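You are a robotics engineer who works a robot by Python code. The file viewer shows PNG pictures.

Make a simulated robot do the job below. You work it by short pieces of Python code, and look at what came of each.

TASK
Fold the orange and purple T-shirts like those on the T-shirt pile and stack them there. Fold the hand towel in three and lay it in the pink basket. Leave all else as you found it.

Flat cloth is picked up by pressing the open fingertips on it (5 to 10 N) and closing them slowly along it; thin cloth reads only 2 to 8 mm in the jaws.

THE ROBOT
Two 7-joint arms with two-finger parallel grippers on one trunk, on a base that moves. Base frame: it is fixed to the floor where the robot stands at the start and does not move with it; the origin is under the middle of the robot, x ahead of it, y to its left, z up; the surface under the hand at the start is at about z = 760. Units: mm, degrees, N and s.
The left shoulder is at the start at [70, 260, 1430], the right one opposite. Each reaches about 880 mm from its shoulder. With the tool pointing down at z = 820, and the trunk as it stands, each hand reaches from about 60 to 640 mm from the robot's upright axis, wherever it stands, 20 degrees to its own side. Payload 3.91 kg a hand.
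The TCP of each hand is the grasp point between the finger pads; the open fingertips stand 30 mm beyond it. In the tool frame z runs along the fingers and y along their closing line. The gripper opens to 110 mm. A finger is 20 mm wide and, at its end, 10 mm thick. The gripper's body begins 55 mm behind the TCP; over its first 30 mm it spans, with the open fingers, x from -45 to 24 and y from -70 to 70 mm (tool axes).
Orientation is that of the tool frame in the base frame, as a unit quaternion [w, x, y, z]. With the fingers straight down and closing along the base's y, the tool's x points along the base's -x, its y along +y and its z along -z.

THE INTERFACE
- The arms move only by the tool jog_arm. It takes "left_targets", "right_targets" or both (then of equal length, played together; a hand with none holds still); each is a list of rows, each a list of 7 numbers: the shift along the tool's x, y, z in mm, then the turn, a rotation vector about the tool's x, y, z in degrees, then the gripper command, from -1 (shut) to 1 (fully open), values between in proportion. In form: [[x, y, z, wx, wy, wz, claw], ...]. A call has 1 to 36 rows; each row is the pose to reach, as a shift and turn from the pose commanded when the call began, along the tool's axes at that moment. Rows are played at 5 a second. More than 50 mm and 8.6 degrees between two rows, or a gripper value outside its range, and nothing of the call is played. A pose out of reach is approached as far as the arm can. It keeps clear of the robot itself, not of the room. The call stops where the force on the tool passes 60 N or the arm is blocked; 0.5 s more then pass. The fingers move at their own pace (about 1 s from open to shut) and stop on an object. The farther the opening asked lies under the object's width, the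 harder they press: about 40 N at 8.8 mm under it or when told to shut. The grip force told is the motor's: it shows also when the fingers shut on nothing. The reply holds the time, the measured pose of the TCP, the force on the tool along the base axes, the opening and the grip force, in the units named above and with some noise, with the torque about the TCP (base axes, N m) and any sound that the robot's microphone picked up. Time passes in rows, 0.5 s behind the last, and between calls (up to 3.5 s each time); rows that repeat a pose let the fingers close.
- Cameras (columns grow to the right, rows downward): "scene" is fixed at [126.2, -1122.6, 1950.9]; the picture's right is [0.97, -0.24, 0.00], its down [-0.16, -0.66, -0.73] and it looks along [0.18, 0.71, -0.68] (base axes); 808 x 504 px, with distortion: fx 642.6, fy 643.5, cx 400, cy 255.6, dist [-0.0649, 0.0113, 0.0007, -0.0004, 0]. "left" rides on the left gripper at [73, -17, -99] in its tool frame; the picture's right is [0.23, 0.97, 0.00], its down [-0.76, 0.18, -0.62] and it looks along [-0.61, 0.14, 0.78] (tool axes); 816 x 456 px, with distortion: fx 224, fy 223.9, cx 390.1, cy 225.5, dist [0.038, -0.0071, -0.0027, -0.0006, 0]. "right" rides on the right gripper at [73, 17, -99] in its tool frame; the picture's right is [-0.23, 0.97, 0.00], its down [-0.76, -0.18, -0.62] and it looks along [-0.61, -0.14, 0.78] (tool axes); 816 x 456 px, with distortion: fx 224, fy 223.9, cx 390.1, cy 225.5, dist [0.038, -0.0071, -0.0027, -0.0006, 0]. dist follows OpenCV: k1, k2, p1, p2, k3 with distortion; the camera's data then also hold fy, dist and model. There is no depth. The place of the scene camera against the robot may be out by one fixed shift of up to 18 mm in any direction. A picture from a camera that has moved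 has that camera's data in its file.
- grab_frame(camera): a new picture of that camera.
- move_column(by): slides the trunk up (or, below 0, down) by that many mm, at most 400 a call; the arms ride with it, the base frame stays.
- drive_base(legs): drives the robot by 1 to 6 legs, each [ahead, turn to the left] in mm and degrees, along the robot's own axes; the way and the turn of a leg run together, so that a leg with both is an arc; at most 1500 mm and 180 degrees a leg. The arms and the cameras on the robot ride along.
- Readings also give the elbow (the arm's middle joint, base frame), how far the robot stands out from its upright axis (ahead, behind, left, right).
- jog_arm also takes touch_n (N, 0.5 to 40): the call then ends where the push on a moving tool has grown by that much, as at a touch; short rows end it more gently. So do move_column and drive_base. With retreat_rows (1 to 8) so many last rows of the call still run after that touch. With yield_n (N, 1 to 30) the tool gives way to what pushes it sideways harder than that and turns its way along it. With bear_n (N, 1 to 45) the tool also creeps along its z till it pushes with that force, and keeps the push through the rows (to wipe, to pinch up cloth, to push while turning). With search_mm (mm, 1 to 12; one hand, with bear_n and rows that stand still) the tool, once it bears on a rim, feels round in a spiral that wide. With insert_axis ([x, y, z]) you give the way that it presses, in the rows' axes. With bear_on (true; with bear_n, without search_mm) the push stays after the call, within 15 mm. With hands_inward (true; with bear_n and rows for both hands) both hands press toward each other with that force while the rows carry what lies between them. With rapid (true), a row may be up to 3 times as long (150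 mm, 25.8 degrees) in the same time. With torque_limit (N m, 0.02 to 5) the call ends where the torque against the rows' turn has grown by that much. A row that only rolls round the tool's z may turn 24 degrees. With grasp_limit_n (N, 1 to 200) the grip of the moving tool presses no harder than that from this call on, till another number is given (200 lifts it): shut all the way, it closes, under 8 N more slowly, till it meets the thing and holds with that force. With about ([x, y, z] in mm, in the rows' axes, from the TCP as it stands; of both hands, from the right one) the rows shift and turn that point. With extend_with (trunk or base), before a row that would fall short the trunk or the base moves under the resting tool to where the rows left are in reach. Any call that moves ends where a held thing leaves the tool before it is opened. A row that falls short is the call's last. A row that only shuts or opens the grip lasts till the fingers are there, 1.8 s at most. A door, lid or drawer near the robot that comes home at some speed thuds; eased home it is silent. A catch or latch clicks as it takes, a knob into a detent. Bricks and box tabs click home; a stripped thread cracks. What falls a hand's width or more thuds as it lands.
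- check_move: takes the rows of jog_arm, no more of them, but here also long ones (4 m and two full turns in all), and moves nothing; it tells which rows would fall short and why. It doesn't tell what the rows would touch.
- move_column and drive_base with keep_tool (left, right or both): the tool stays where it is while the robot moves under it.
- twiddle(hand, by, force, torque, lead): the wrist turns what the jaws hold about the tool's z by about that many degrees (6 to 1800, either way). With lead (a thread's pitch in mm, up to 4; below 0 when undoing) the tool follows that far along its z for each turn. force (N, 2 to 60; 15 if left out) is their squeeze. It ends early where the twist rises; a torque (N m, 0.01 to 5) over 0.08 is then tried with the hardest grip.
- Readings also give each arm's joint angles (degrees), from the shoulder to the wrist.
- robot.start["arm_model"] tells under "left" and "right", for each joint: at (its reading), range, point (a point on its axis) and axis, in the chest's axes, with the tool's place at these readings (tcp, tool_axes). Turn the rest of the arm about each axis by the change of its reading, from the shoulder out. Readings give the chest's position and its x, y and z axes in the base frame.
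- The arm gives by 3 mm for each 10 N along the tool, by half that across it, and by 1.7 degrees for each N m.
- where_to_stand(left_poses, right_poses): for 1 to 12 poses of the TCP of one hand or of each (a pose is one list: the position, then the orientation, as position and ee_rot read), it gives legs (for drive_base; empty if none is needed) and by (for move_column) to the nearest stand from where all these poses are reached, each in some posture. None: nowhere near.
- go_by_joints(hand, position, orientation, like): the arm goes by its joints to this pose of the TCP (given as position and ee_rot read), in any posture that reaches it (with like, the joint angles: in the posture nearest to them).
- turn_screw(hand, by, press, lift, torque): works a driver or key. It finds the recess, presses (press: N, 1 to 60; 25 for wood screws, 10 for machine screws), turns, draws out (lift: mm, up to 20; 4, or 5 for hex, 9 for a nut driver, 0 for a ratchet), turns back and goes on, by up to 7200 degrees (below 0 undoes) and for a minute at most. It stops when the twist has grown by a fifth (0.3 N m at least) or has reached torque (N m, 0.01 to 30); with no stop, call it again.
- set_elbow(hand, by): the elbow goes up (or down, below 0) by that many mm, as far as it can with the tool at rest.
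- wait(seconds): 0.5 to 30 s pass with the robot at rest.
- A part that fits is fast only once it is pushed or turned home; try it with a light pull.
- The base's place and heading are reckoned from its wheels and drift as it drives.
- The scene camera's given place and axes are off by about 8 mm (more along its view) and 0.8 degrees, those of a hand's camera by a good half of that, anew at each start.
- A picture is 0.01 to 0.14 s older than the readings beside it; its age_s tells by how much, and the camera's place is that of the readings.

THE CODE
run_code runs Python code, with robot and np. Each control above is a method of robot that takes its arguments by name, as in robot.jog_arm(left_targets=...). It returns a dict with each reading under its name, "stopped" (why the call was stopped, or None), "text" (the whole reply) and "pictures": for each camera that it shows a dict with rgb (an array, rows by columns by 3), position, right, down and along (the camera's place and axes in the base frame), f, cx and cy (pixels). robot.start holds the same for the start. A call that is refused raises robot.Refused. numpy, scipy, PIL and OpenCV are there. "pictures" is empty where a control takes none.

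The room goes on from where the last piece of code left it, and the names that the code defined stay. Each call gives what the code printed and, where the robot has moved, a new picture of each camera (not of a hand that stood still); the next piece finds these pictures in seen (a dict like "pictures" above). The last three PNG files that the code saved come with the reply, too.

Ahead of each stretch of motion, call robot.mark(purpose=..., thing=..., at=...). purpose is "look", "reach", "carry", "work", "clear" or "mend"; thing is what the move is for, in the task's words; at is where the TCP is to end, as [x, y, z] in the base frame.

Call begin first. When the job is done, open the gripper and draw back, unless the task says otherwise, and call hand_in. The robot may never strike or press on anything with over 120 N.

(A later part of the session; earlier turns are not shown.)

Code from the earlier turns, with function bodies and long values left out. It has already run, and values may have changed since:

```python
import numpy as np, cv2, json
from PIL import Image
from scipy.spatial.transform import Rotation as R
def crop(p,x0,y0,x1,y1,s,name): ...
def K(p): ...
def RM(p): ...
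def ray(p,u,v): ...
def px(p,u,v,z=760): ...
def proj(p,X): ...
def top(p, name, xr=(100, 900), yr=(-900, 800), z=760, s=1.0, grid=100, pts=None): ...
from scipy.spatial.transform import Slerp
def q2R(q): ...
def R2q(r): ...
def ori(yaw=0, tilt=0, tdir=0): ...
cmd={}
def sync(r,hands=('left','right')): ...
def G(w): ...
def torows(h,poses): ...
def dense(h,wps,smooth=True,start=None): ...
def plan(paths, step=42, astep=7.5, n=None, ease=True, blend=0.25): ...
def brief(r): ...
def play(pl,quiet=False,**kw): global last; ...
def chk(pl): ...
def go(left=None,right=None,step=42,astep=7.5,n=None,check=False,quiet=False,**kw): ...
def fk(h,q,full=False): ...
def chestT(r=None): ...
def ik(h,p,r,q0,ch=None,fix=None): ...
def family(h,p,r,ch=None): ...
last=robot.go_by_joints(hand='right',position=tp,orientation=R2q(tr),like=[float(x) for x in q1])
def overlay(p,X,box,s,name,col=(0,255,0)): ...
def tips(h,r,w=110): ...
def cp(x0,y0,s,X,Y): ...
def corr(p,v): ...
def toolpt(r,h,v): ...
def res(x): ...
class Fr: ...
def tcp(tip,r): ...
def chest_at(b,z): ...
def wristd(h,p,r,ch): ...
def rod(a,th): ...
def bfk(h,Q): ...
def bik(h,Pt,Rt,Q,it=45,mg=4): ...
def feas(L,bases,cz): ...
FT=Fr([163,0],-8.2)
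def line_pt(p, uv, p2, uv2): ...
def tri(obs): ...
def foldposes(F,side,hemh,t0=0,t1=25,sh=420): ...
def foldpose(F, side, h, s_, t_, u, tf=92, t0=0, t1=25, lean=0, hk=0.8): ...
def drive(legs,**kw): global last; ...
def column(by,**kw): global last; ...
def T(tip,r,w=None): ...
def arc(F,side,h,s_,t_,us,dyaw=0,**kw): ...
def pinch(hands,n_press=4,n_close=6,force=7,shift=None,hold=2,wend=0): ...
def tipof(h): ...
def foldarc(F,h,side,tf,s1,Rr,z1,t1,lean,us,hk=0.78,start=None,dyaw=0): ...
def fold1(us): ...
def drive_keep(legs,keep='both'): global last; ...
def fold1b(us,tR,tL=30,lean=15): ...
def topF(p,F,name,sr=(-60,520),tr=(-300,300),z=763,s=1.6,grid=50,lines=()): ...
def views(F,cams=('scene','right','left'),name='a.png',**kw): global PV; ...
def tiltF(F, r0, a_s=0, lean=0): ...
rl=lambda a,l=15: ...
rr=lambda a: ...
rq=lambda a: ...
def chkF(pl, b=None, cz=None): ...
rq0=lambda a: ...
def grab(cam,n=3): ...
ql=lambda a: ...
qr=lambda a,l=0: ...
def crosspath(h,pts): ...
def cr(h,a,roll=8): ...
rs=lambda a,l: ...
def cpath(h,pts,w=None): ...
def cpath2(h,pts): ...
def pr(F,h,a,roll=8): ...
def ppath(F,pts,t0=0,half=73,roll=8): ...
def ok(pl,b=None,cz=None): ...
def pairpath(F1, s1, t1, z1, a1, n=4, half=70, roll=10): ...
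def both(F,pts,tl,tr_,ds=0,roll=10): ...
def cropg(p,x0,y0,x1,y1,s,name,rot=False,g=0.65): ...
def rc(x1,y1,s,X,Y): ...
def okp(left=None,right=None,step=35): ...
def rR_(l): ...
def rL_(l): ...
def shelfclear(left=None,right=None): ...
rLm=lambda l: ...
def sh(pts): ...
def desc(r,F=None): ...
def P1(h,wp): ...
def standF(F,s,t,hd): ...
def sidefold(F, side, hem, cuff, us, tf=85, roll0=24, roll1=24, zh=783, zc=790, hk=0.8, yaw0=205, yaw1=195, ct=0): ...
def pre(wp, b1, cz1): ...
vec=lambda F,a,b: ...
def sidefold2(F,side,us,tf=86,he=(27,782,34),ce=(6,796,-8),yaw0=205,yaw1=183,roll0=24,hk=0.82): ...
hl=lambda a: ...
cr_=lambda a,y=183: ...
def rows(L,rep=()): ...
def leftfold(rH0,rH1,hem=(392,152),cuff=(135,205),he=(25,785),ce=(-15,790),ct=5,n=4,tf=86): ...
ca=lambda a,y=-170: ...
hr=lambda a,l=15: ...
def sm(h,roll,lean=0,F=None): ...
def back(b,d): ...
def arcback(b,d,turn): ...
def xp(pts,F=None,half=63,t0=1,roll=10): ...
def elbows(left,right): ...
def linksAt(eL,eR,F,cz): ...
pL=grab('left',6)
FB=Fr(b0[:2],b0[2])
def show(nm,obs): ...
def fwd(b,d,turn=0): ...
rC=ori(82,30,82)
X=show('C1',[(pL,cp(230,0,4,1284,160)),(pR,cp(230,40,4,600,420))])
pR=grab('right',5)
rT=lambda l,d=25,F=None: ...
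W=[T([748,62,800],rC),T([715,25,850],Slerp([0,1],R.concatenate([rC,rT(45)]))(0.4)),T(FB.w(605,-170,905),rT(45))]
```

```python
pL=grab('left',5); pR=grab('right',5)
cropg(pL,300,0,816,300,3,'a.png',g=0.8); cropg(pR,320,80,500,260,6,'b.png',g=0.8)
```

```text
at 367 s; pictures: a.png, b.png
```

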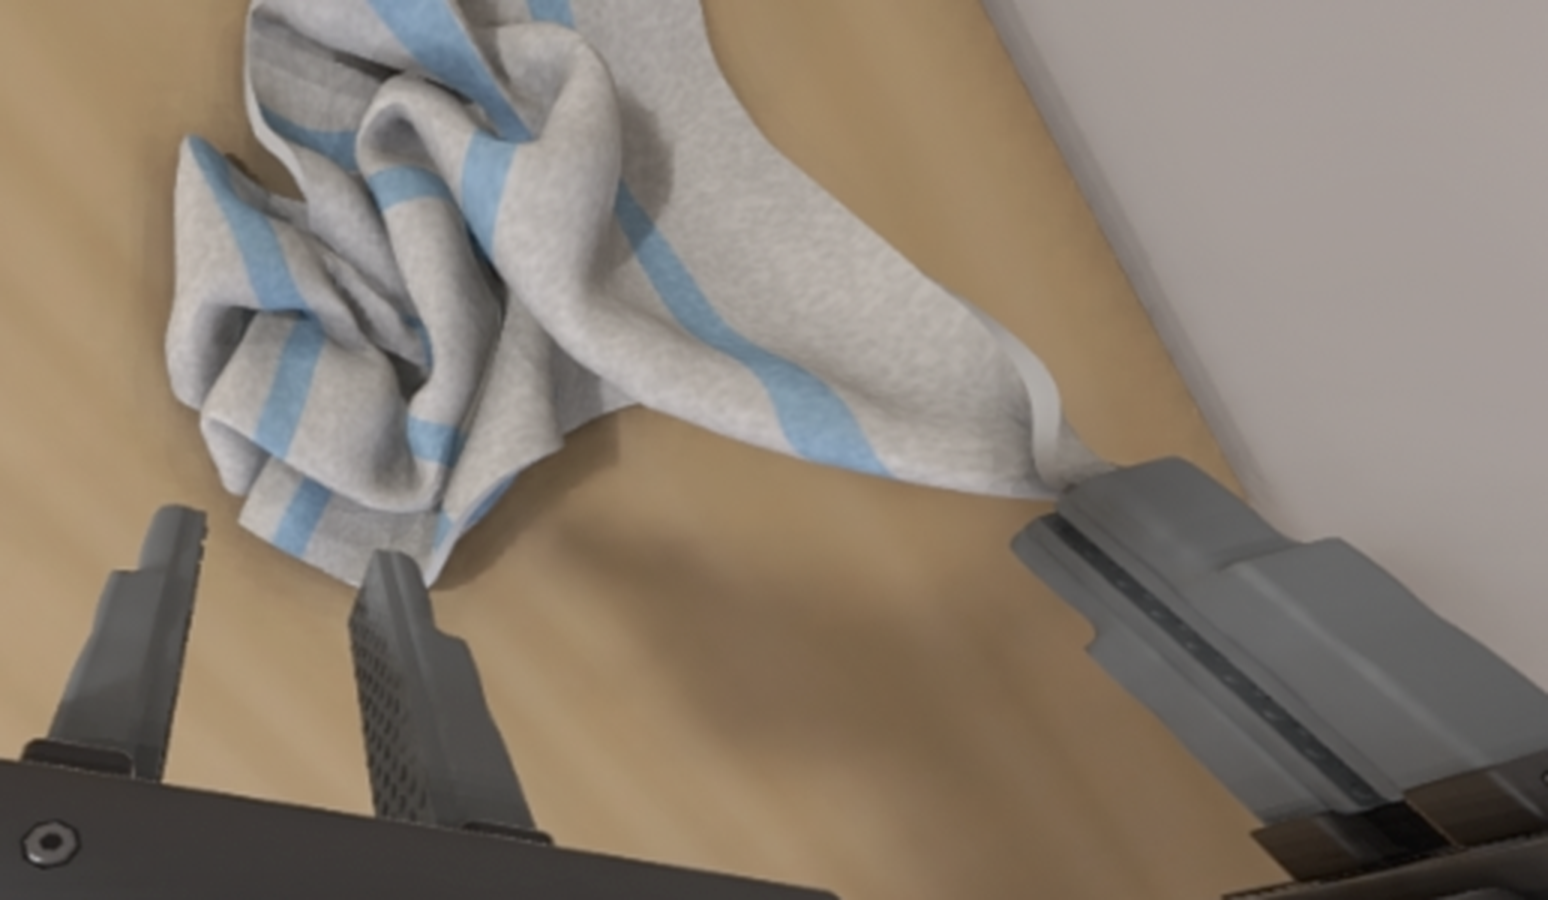

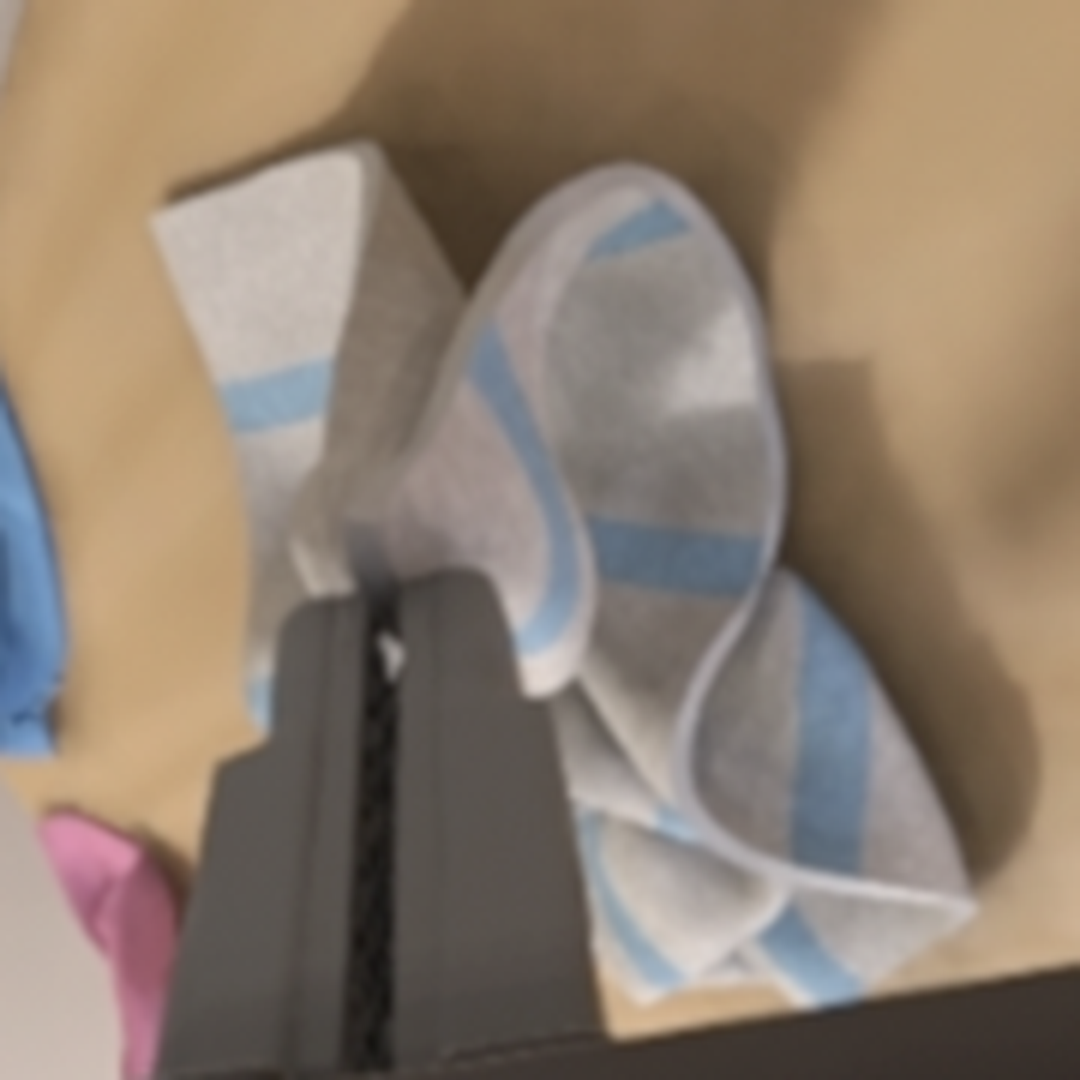

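```python
for z in (763,770):
    P=[px(pR,*cp(320,80,6,*uv),z) for uv in [(153,216),(362,145),(222,390),(330,360),(250,560)]]
    print(z,[p[:2].round().tolist() for p in P])
C4=px(pR,*cp(320,80,6,153,216),765); print(FB.l(C4),FT.l(C4))
for d in (0,40):
  for dirn in (10,25,40):
    o=[]
    for l in (30,40,50):
        r_=ori(dirn-180,l,dirn)
        W=[T([660,150,880],r_,28),T(C4+[-10,5,50],r_,28),T(C4+[-5,8,2],r_,28)]
        o.append(ok({'left':W},fwd(last['robot x, y, heading'],d),None))
    print(d,dirn,o)
```

```text
763 [[809.0, 163.0], [763.0, 85.0], [770.0, 189.0], [746.0, 140.0], [737.0, 237.0]]
770 [[804.0, 153.0], [760.0, 78.0], [766.0, 178.0], [743.0, 131.0], [734.0, 225.0]]
[810.75346137 -75.25226401] [615.26580736 250.19526281]
0 10 ['L:2,3', 'L:2,3', 'L:2,3']
0 25 ['L:2,3', 'L:2,3', 'L:2,3']
0 40 ['L:2,3', 'L:2,3', 'L:2,3']
40 10 ['L:2,3', 'L:2,3', 'L:3']
40 25 ['L:2,3', 'L:2,3', 'L:2,3']
40 40 ['L:2,3', 'L:2,3', 'L:2,3']
at 367 s; pictures: scene
```

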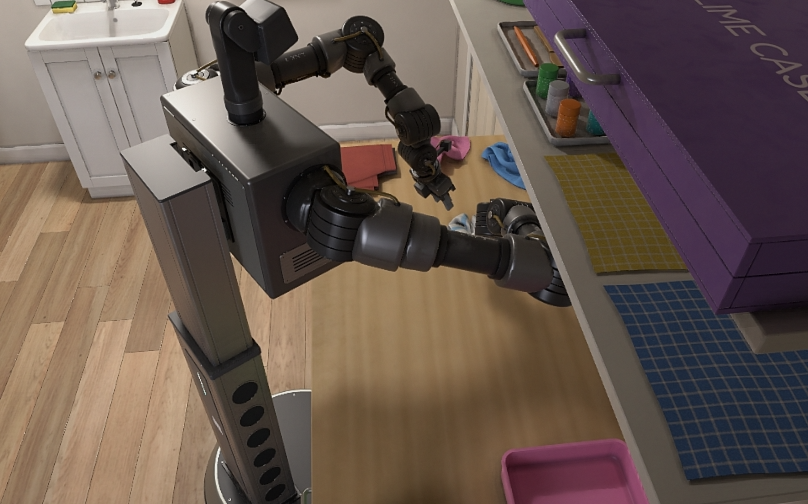

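```python
robot.mark(purpose='carry',thing='hand towel to the clear part of the table',at=[620,-350,920])
drive([[0,-31]])
b0=last['robot x, y, heading']; FB=Fr(b0[:2],b0[2])
views(FB,cams=('scene','left'),name='a.png',sr=(350,850),tr=(-250,450),s=1.3,z=766)
cropg(PV['left'],0,0,600,300,3,'b.png',g=0.8)
```

```text
t=368.9 stopped=None
 left p=[581.1, -175.5, 932.2] F=[-0.2, 0.0, 0.0] w=34.5 f=0.0 j=[96, -3, -121, 96, -62, -22, 9] el=[514, 34, 1301]
 right p=[601.8, -370.8, 921.3] F=[0.1, 0.1, -0.4] w=2.5 f=39.9 j=[70, 42, -96, 109, -29, -42, 14] el=[335, -652, 1169]
 base=[45.7, -124.1, -7.4] chest z=1276
 stops so far: 1
at 369 s; pictures: scene, right, left, a.png, b.png
```

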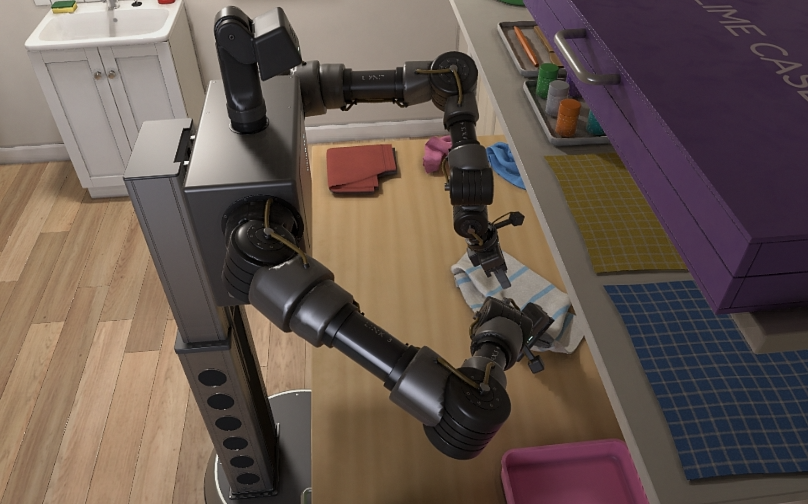

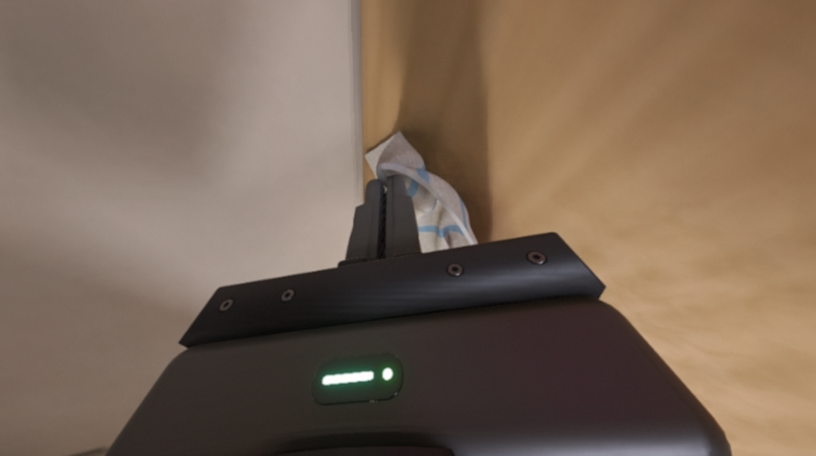

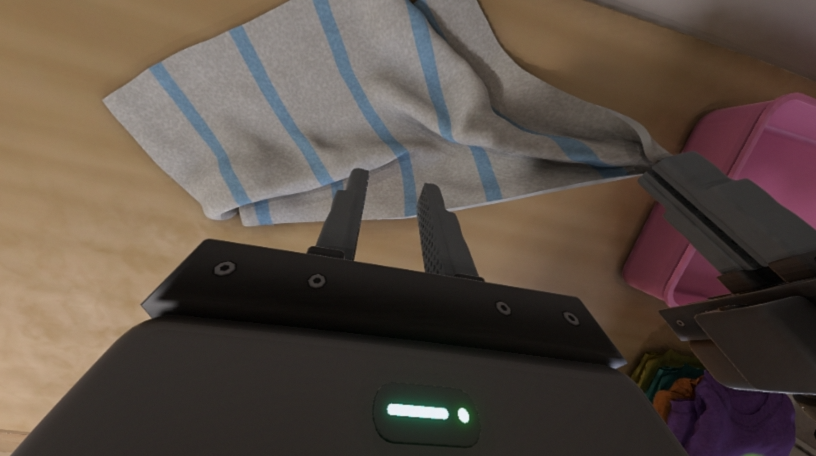

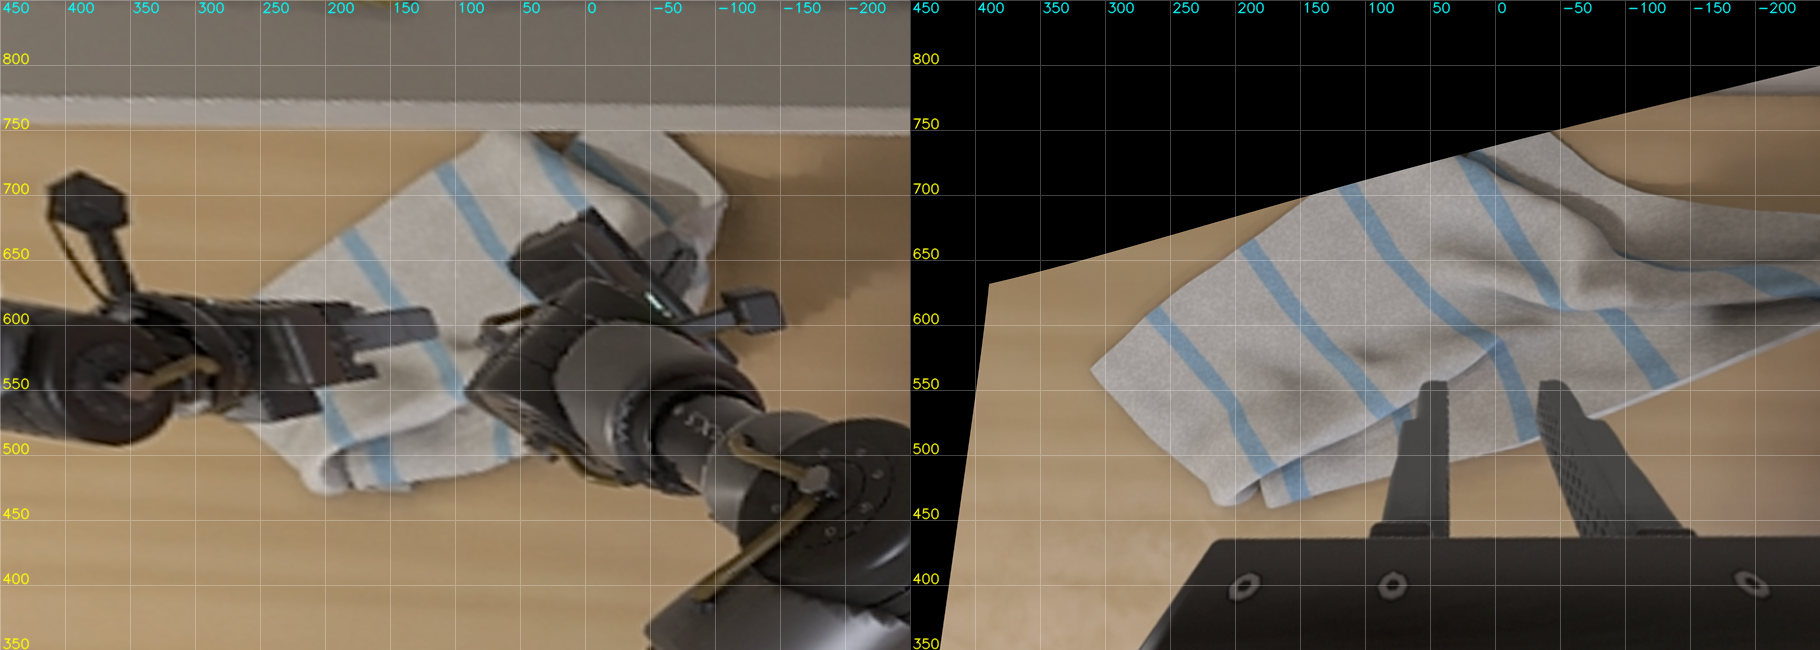

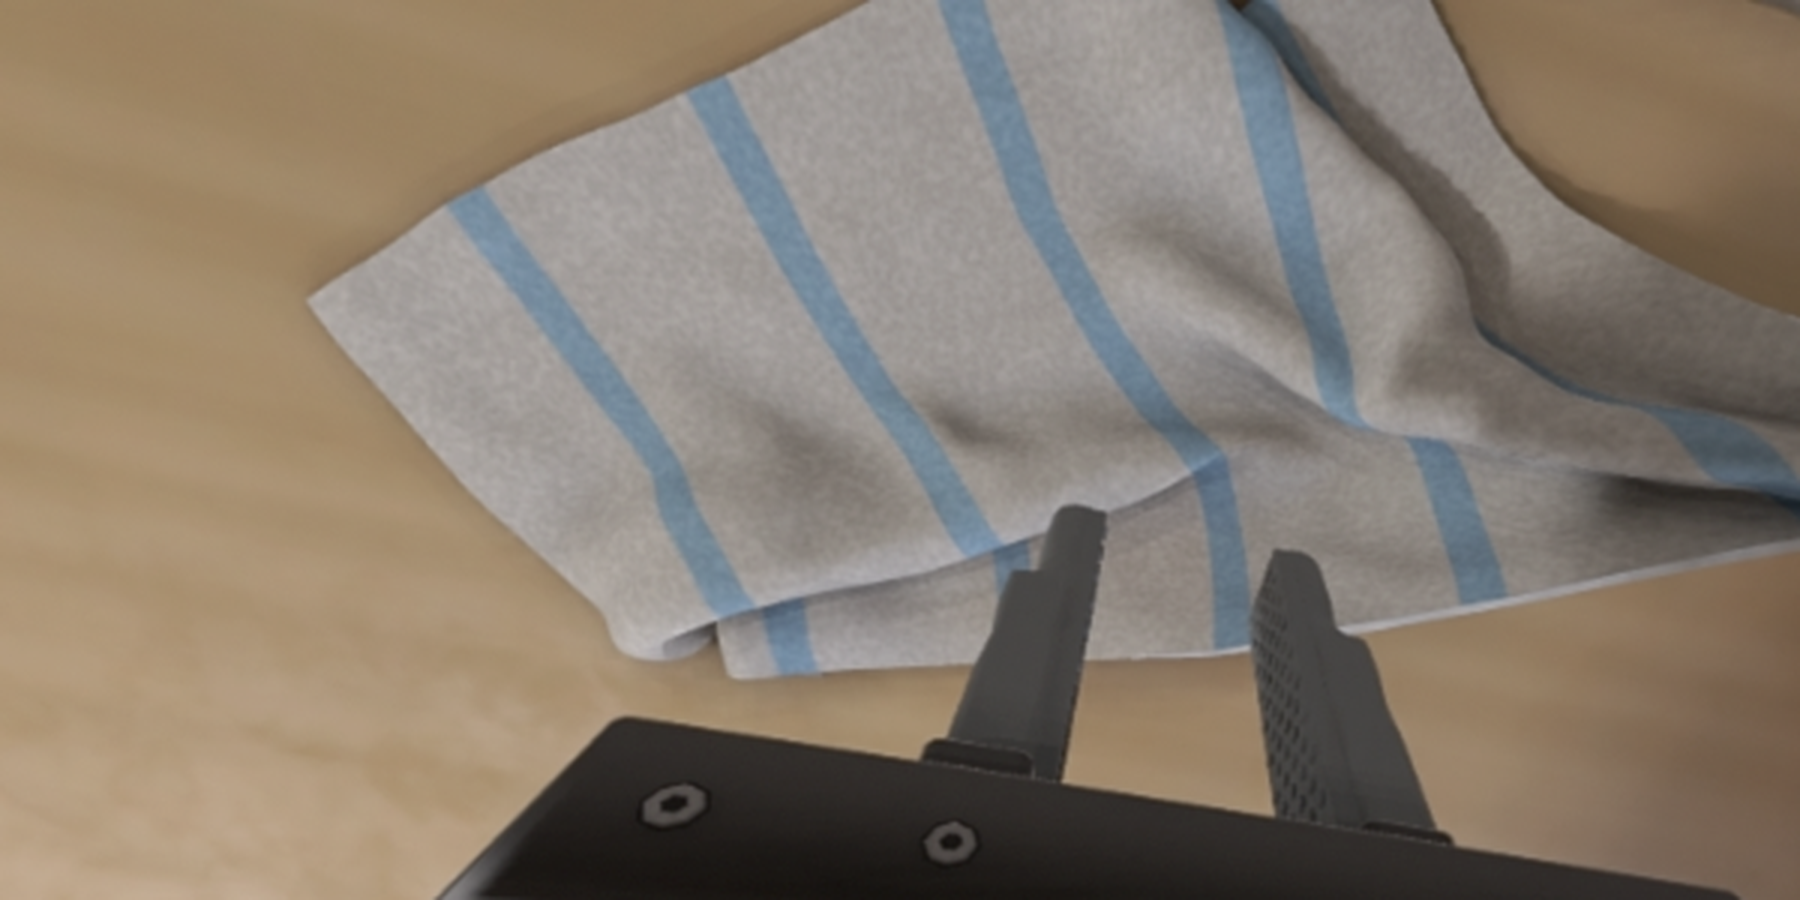

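```python
print('C4',FB.l(px(grab('right'),366,157,764)),FT.l(px(grab('right'),366,157,764)),'grip',FB.l(tipof('right')))
Rpark=T(FB.w(400,-250,850),rT(25),0)
for cl,l in ((25,35),(45,35),(5,30)):
    r_=ori(FB.a+cl-90,l,FB.a+cl-90)
    print('closing',cl,'lean',l)
    for x in (580,630,680):
        o=[]
        for y in (-60,-110,-160):
            W=[T(FB.w(560,20,880),Slerp([0,1],R.concatenate([cmd['left'][1],r_]))(0.5),28),T(FB.w(x,y,830),r_,28),T(FB.w(x,y,766),r_,28)]
            o.append(ok({'left':W,'right':[Rpark]*3},None,None))
        print('  ',x,o)
```

```text
C4 [765.54898184 -14.6292356 ] [ 667.278114   -143.50068083] grip [ 602.46940311 -163.98633191]
closing 25 lean 35
   580 ['ok', 'ok', 'ok']
   630 ['ok', 'ok', 'ok']
   680 ['ok', 'L:3', 'L:3']
closing 45 lean 35
   580 ['ok', 'ok', 'ok']
   630 ['ok', 'ok', 'ok']
   680 ['ok', 'ok', 'L:3']
closing 5 lean 30
   580 ['ok', 'ok', 'ok']
   630 ['ok', 'ok', 'L:3']
   680 ['L:3', 'L:2,3', 'L:2,3']
at 369 s; pictures: scene
```

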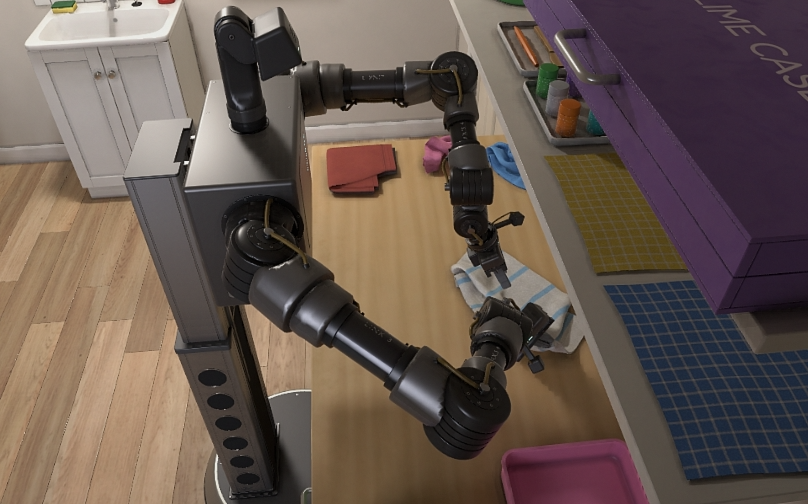

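```python
W=[T(FB.w(520,-232,895),rT(40)),T(FB.w(432,-292,880),rT(32))]
print(okp(right=W),shelfclear(right=W))
robot.mark(purpose='work',thing='hand towel: draw the second corner into reach',at=W[-1][0].round().tolist())
go(right=W,step=30)
views(FB,cams=('scene','left'),name='a.png',sr=(350,850),tr=(-350,350),s=1.3,z=766)
cropg(PV['left'],216,0,816,300,3,'b.png',g=0.8)
```

```text
ok {'right': 182}
t=371.0 stopped=None
 left p=[581.2, -173.6, 931.9] F=[0.1, -0.2, 0.2] w=34.5 f=0.0 j=[96, -3, -121, 97, -62, -22, 9] el=[514, 34, 1301]
 right p=[421.2, -471.0, 907.4] F=[-0.2, -0.2, -0.3] w=2.5 f=40.1 j=[68, 66, -101, 133, -38, -43, 19] el=[208, -741, 1202]
 base=[45.8, -124.1, -7.4] chest z=1276
 right joints allow a turn about the tool's z of: [150.0, -190.0] | stops so far: 1
at 371 s; pictures: scene, right, a.png, b.png
```

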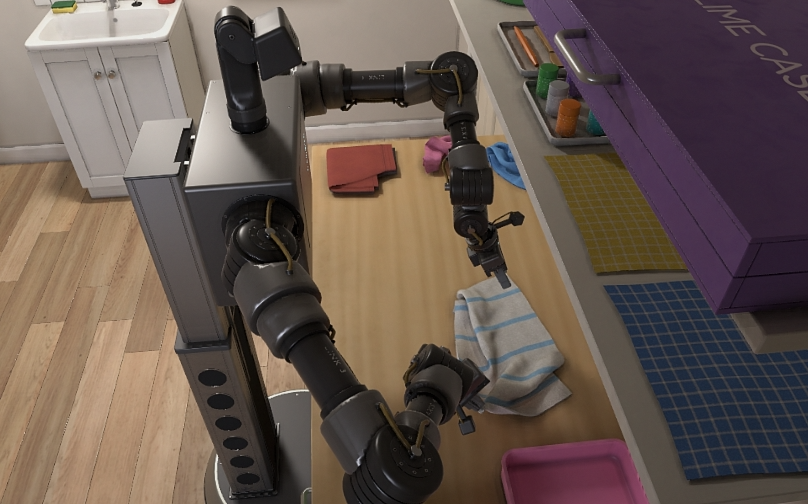

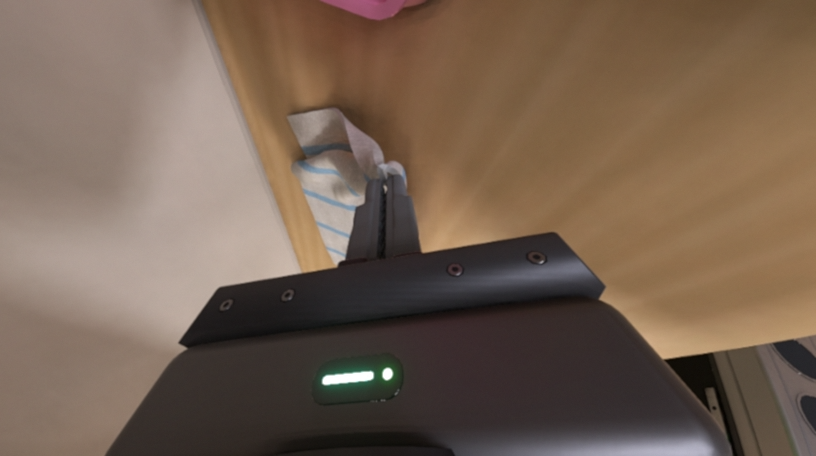

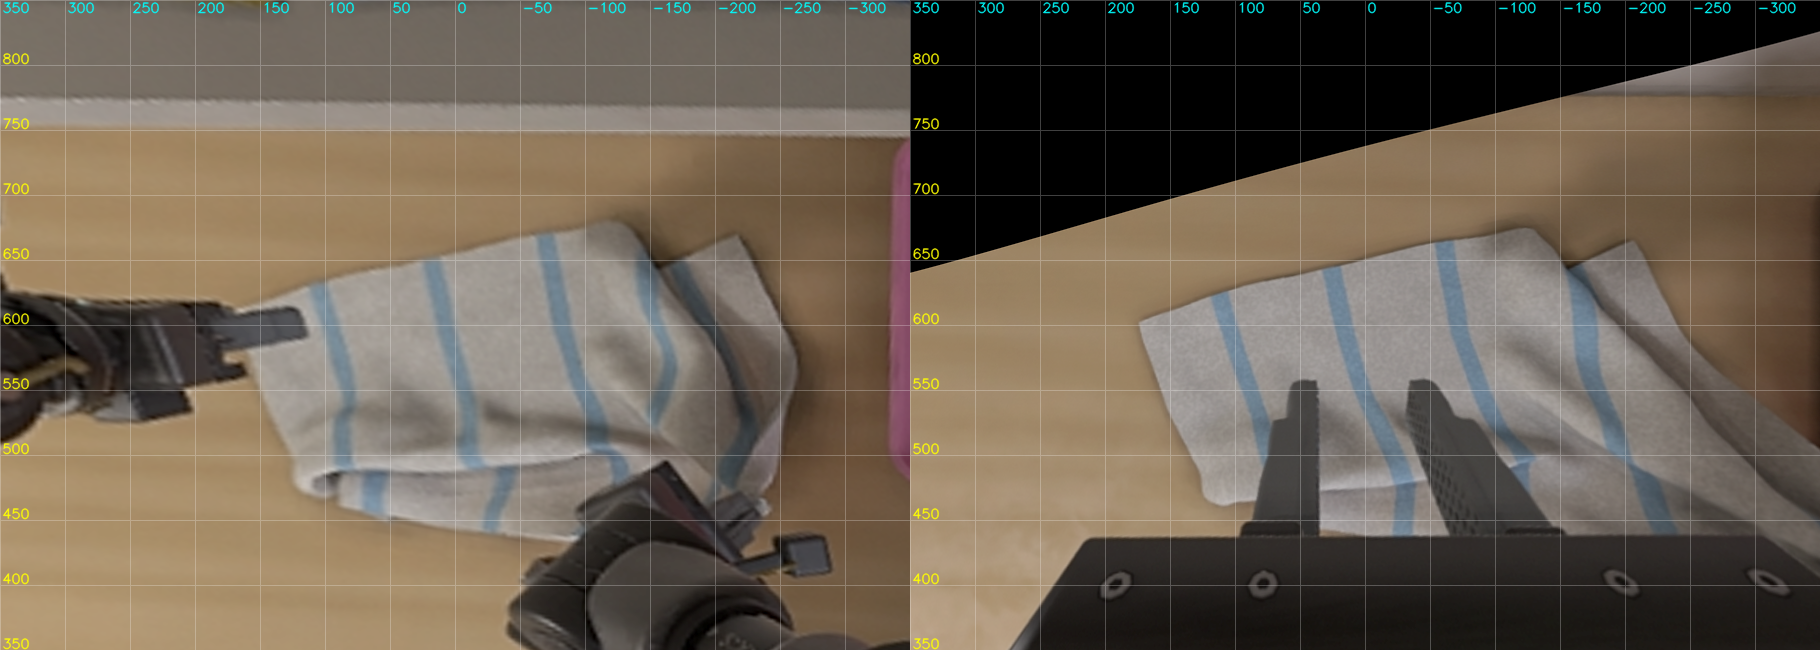

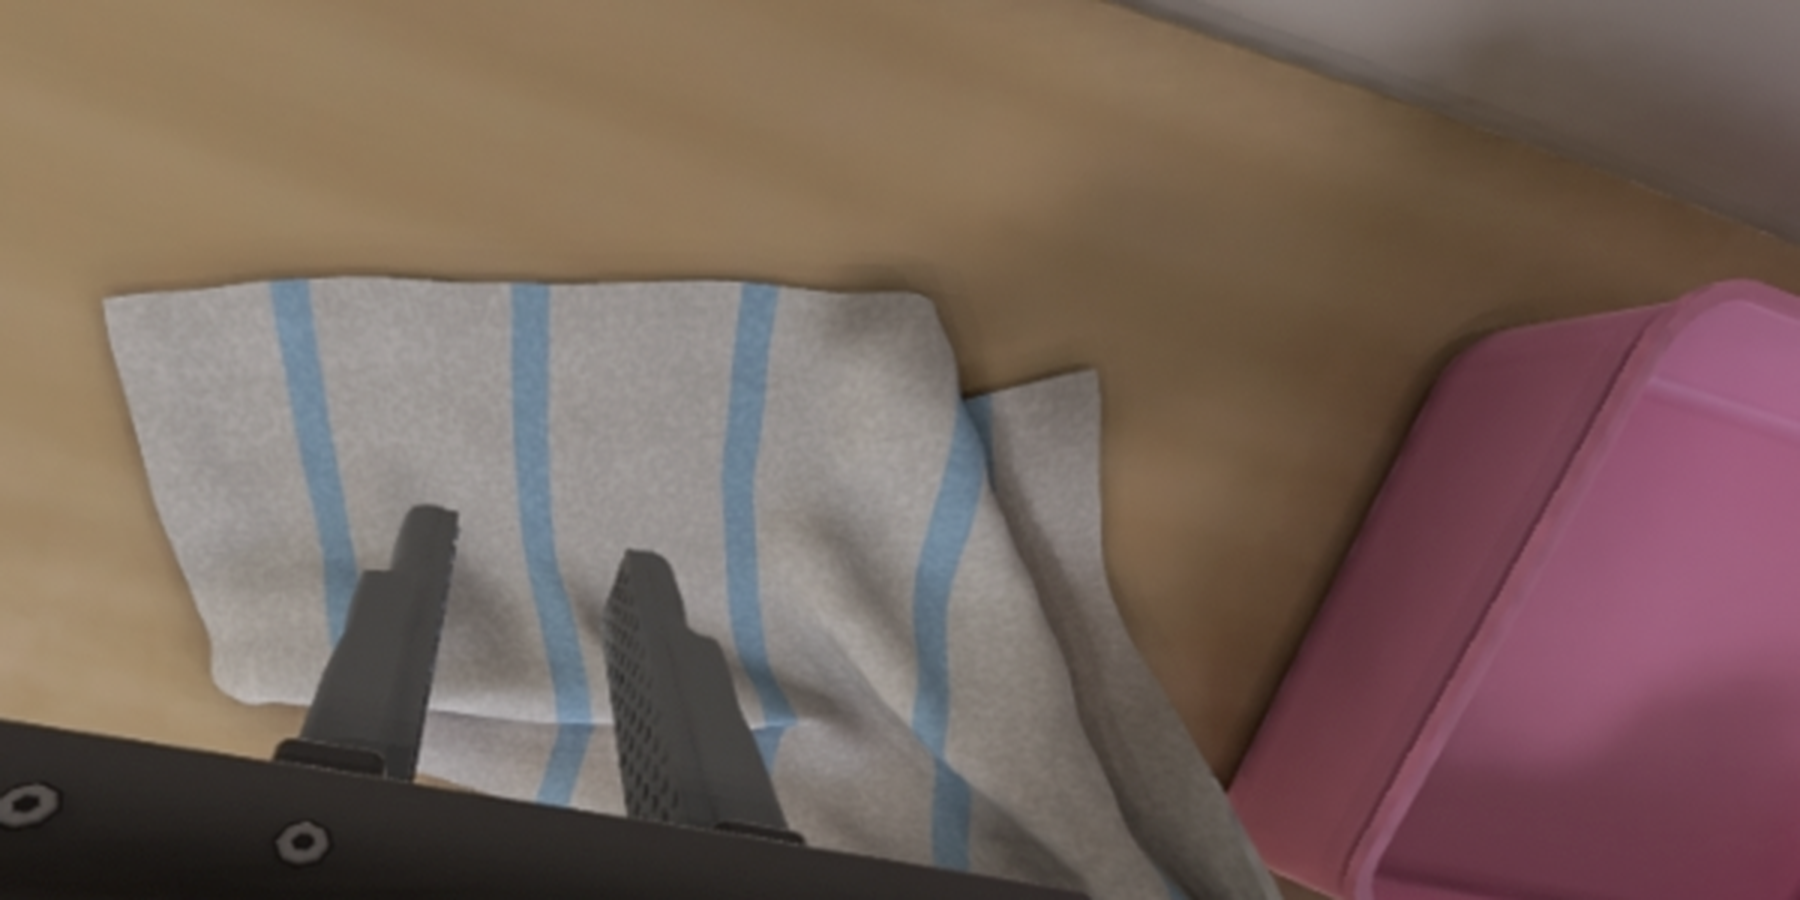

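```python
pL=PV['left']
C4=px(pL,*cp(216,0,3,1097,370),764); A=px(pL,*cp(216,0,3,1103,520),764); B=px(pL,*cp(216,0,3,985,397),764)
ang=lambda v: np.degrees(np.arctan2(v[1],v[0]))
print(C4.round(),'short',ang(A-C4),'long',ang(B-C4))
b1=fwd(last['robot x, y, heading'],40,-12)
cl=5
r4=ori(cl-90,32,cl-90)
e4=pre(T(C4+[-15,45,75],r4,28),b1,last['chest position'][2])
mid=T(FB.w(590,0,880),Slerp([0,1],R.concatenate([cmd['left'][1],e4[1]]))(0.5),30)
print(FB.l(e4[0]),okp(left=[mid,e4]),shelfclear(left=[mid,e4]))
rk=cmd['right']
print(ok({'left':[T(C4+[-40,150,100],Slerp([0,1],R.concatenate([cmd['left'][1],r4]))(0.5),28),T(C4+[-15,45,75],r4,28),T(C4+[-8,8,2],r4,28)],'right':[rk]*3},b1,None))
```

```text
[ 679. -417.  764.] short -159.36011379922354 long 107.00487875063054
[619.24669994 -17.86437348] ok {'left': 31}
ok
at 371 s; pictures: scene
```

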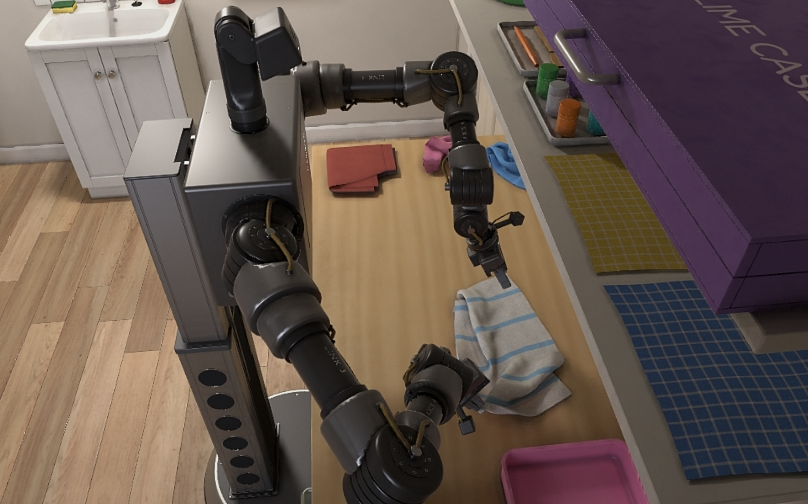

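```python
brief(last)
PV={c:grab(c) for c in ('scene','left','right')}
Image.fromarray(PV['scene']['rgb']).resize((1616,1008),Image.LANCZOS).save('s.png')
Image.fromarray(np.vstack([PV['left']['rgb'],PV['right']['rgb']])).save('h.png')
```

```text
t=371.0 stopped=None
 left p=[581.2, -173.6, 931.9] F=[0.1, -0.2, 0.2] w=34.5 f=0.0 j=[96, -3, -121, 97, -62, -22, 9] el=[514, 34, 1301]
 right p=[421.2, -471.0, 907.4] F=[-0.2, -0.2, -0.3] w=2.5 f=40.1 j=[68, 66, -101, 133, -38, -43, 19] el=[208, -741, 1202]
 base=[45.8, -124.1, -7.4] chest z=1276
 right joints allow a turn about the tool's z of: [150.0, -190.0] | stops so far: 1
at 371 s; pictures: s.png, h.png
```

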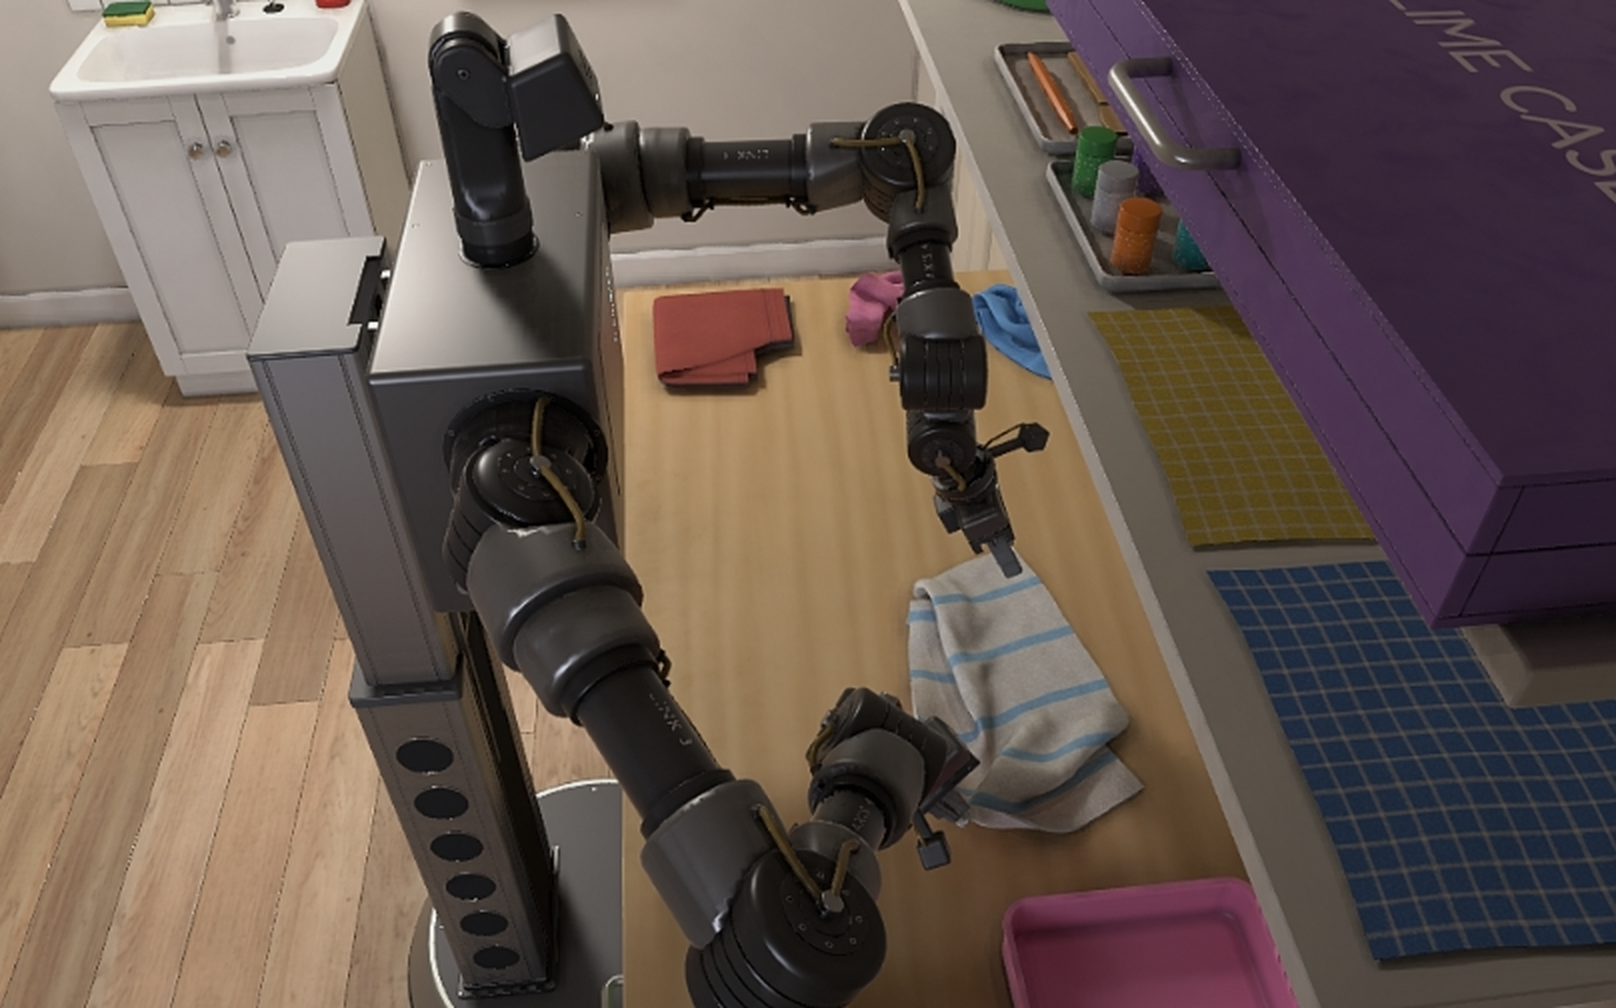

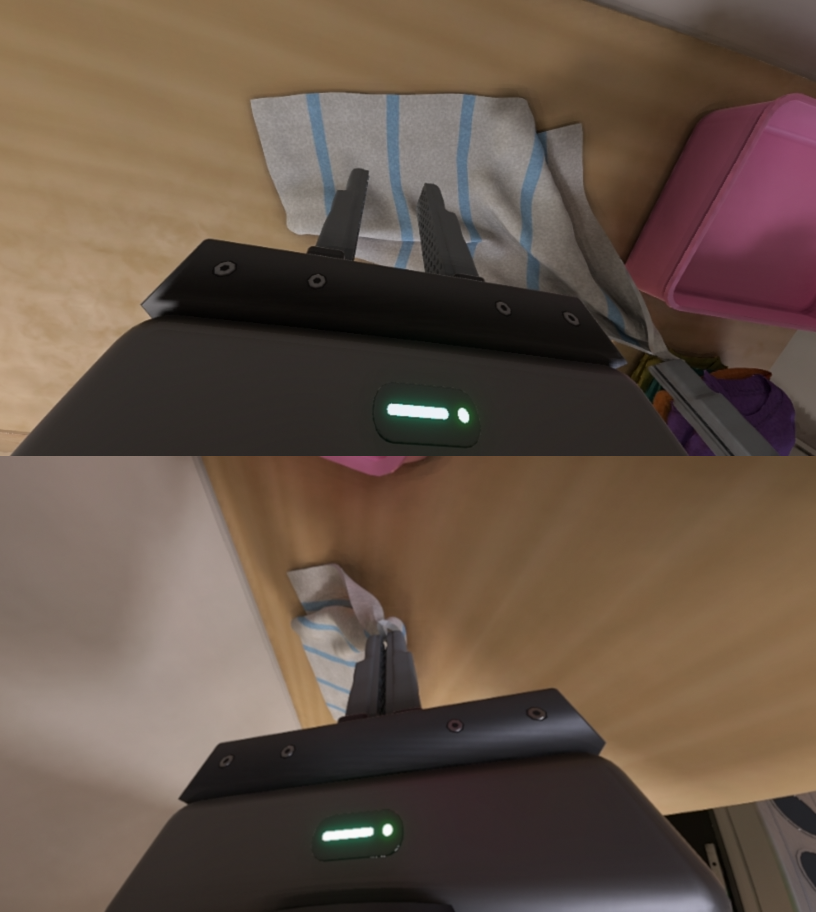

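```python
print(okp(left=[mid,e4]), shelfclear(left=[mid,e4]))
robot.mark(purpose='reach',thing='hand towel',at=[float(C4[0]-8),float(C4[1]+8),798.])
go(left=[mid,e4])
print(FT.l(np.array(last['left_elbow'])), FT.l(np.array(last['right_elbow'])))
print(tipof('left'),tipof('right'))
```

```text
ok {'left': 31}
t=375.2 stopped=None
 left p=[657.1, -219.0, 865.5] F=[0.6, -0.7, -0.6] w=28.2 f=0.1 j=[69, 10, -88, 65, -48, -9, 70] el=[501, 114, 1138]
 right p=[421.4, -471.0, 907.6] F=[-1.1, 0.9, 0.3] w=2.5 f=40.2 j=[69, 66, -101, 133, -38, -43, 19] el=[208, -741, 1202]
 base=[45.7, -124.1, -7.4] chest z=1275
 left joints allow a turn about the tool's z of: [280.0, -170.0] | stops so far: 1
[318.25614182 161.24102516] [ 150.07194107 -726.62423749]
[ 662.13624405 -236.77476154  839.        ] [ 436.49362795 -469.30767714  880.        ]
at 375 s; pictures: scene, left
```

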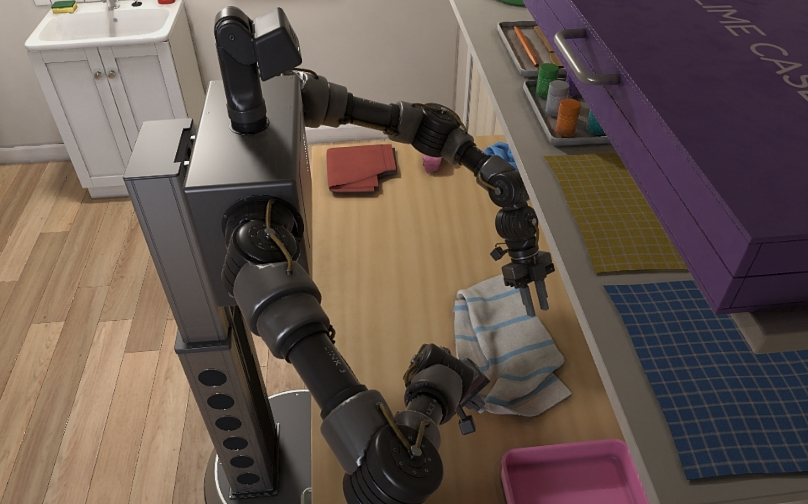

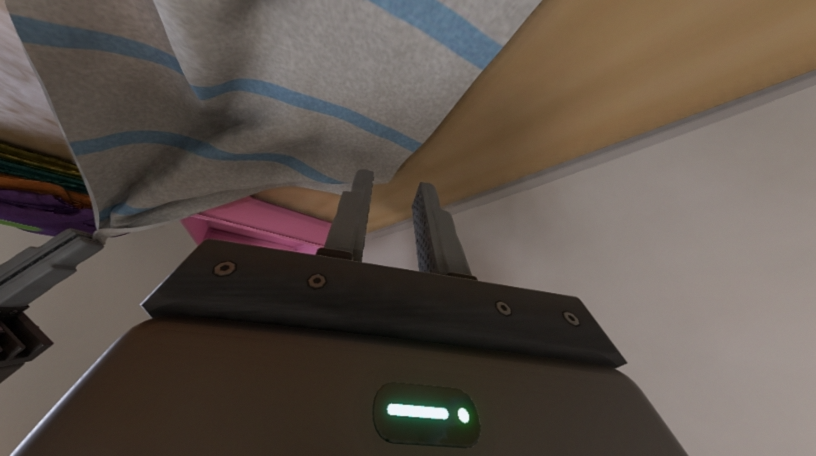

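```python
drive_keep([[40,-12]],keep='right')
print(tipof('left'),tipof('right'))
print(FT.l(np.array(last['left_elbow'])), FT.l(np.array(last['right_elbow'])))
PV={c:grab(c) for c in ('scene','left')}
print(proj(PV['scene'],C4),proj(PV['left'],C4))
Image.fromarray(PV['left']['rgb']).resize((1632,912),Image.LANCZOS).save('l.png')
crop(PV['scene'],440,260,640,460,5,'s.png')
```

```text
t=378.1 stopped=None
 left p=[659.9, -359.5, 863.0] F=[-0.7, 0.4, -1.2] w=28.2 f=0.0 j=[69, 10, -89, 65, -47, -8, 71] el=[580, -2, 1140]
 right p=[417.2, -475.4, 906.4] F=[0.0, 0.5, -0.4] w=2.5 f=39.5 j=[71, 51, -102, 131, -44, -43, 22] el=[195, -743, 1186]
 base=[85.2, -132.2, -19.8] chest z=1275
 stops so far: 1
left moved [   2.4 -137.9   -1.4] 12.8
right moved [-4.1 -1.3  1. ] 1.1
[ 660.98278796 -375.29905708  837.52025578] [ 432.4680098  -470.75609659  880.99681048]
[412.75353907  57.25596897] [ 137.95733289 -730.89580263]
[[568.73319927 390.57898148]] [[409.90662288 144.26720027]]
at 378 s; pictures: scene, right, left, l.png, s.png
```

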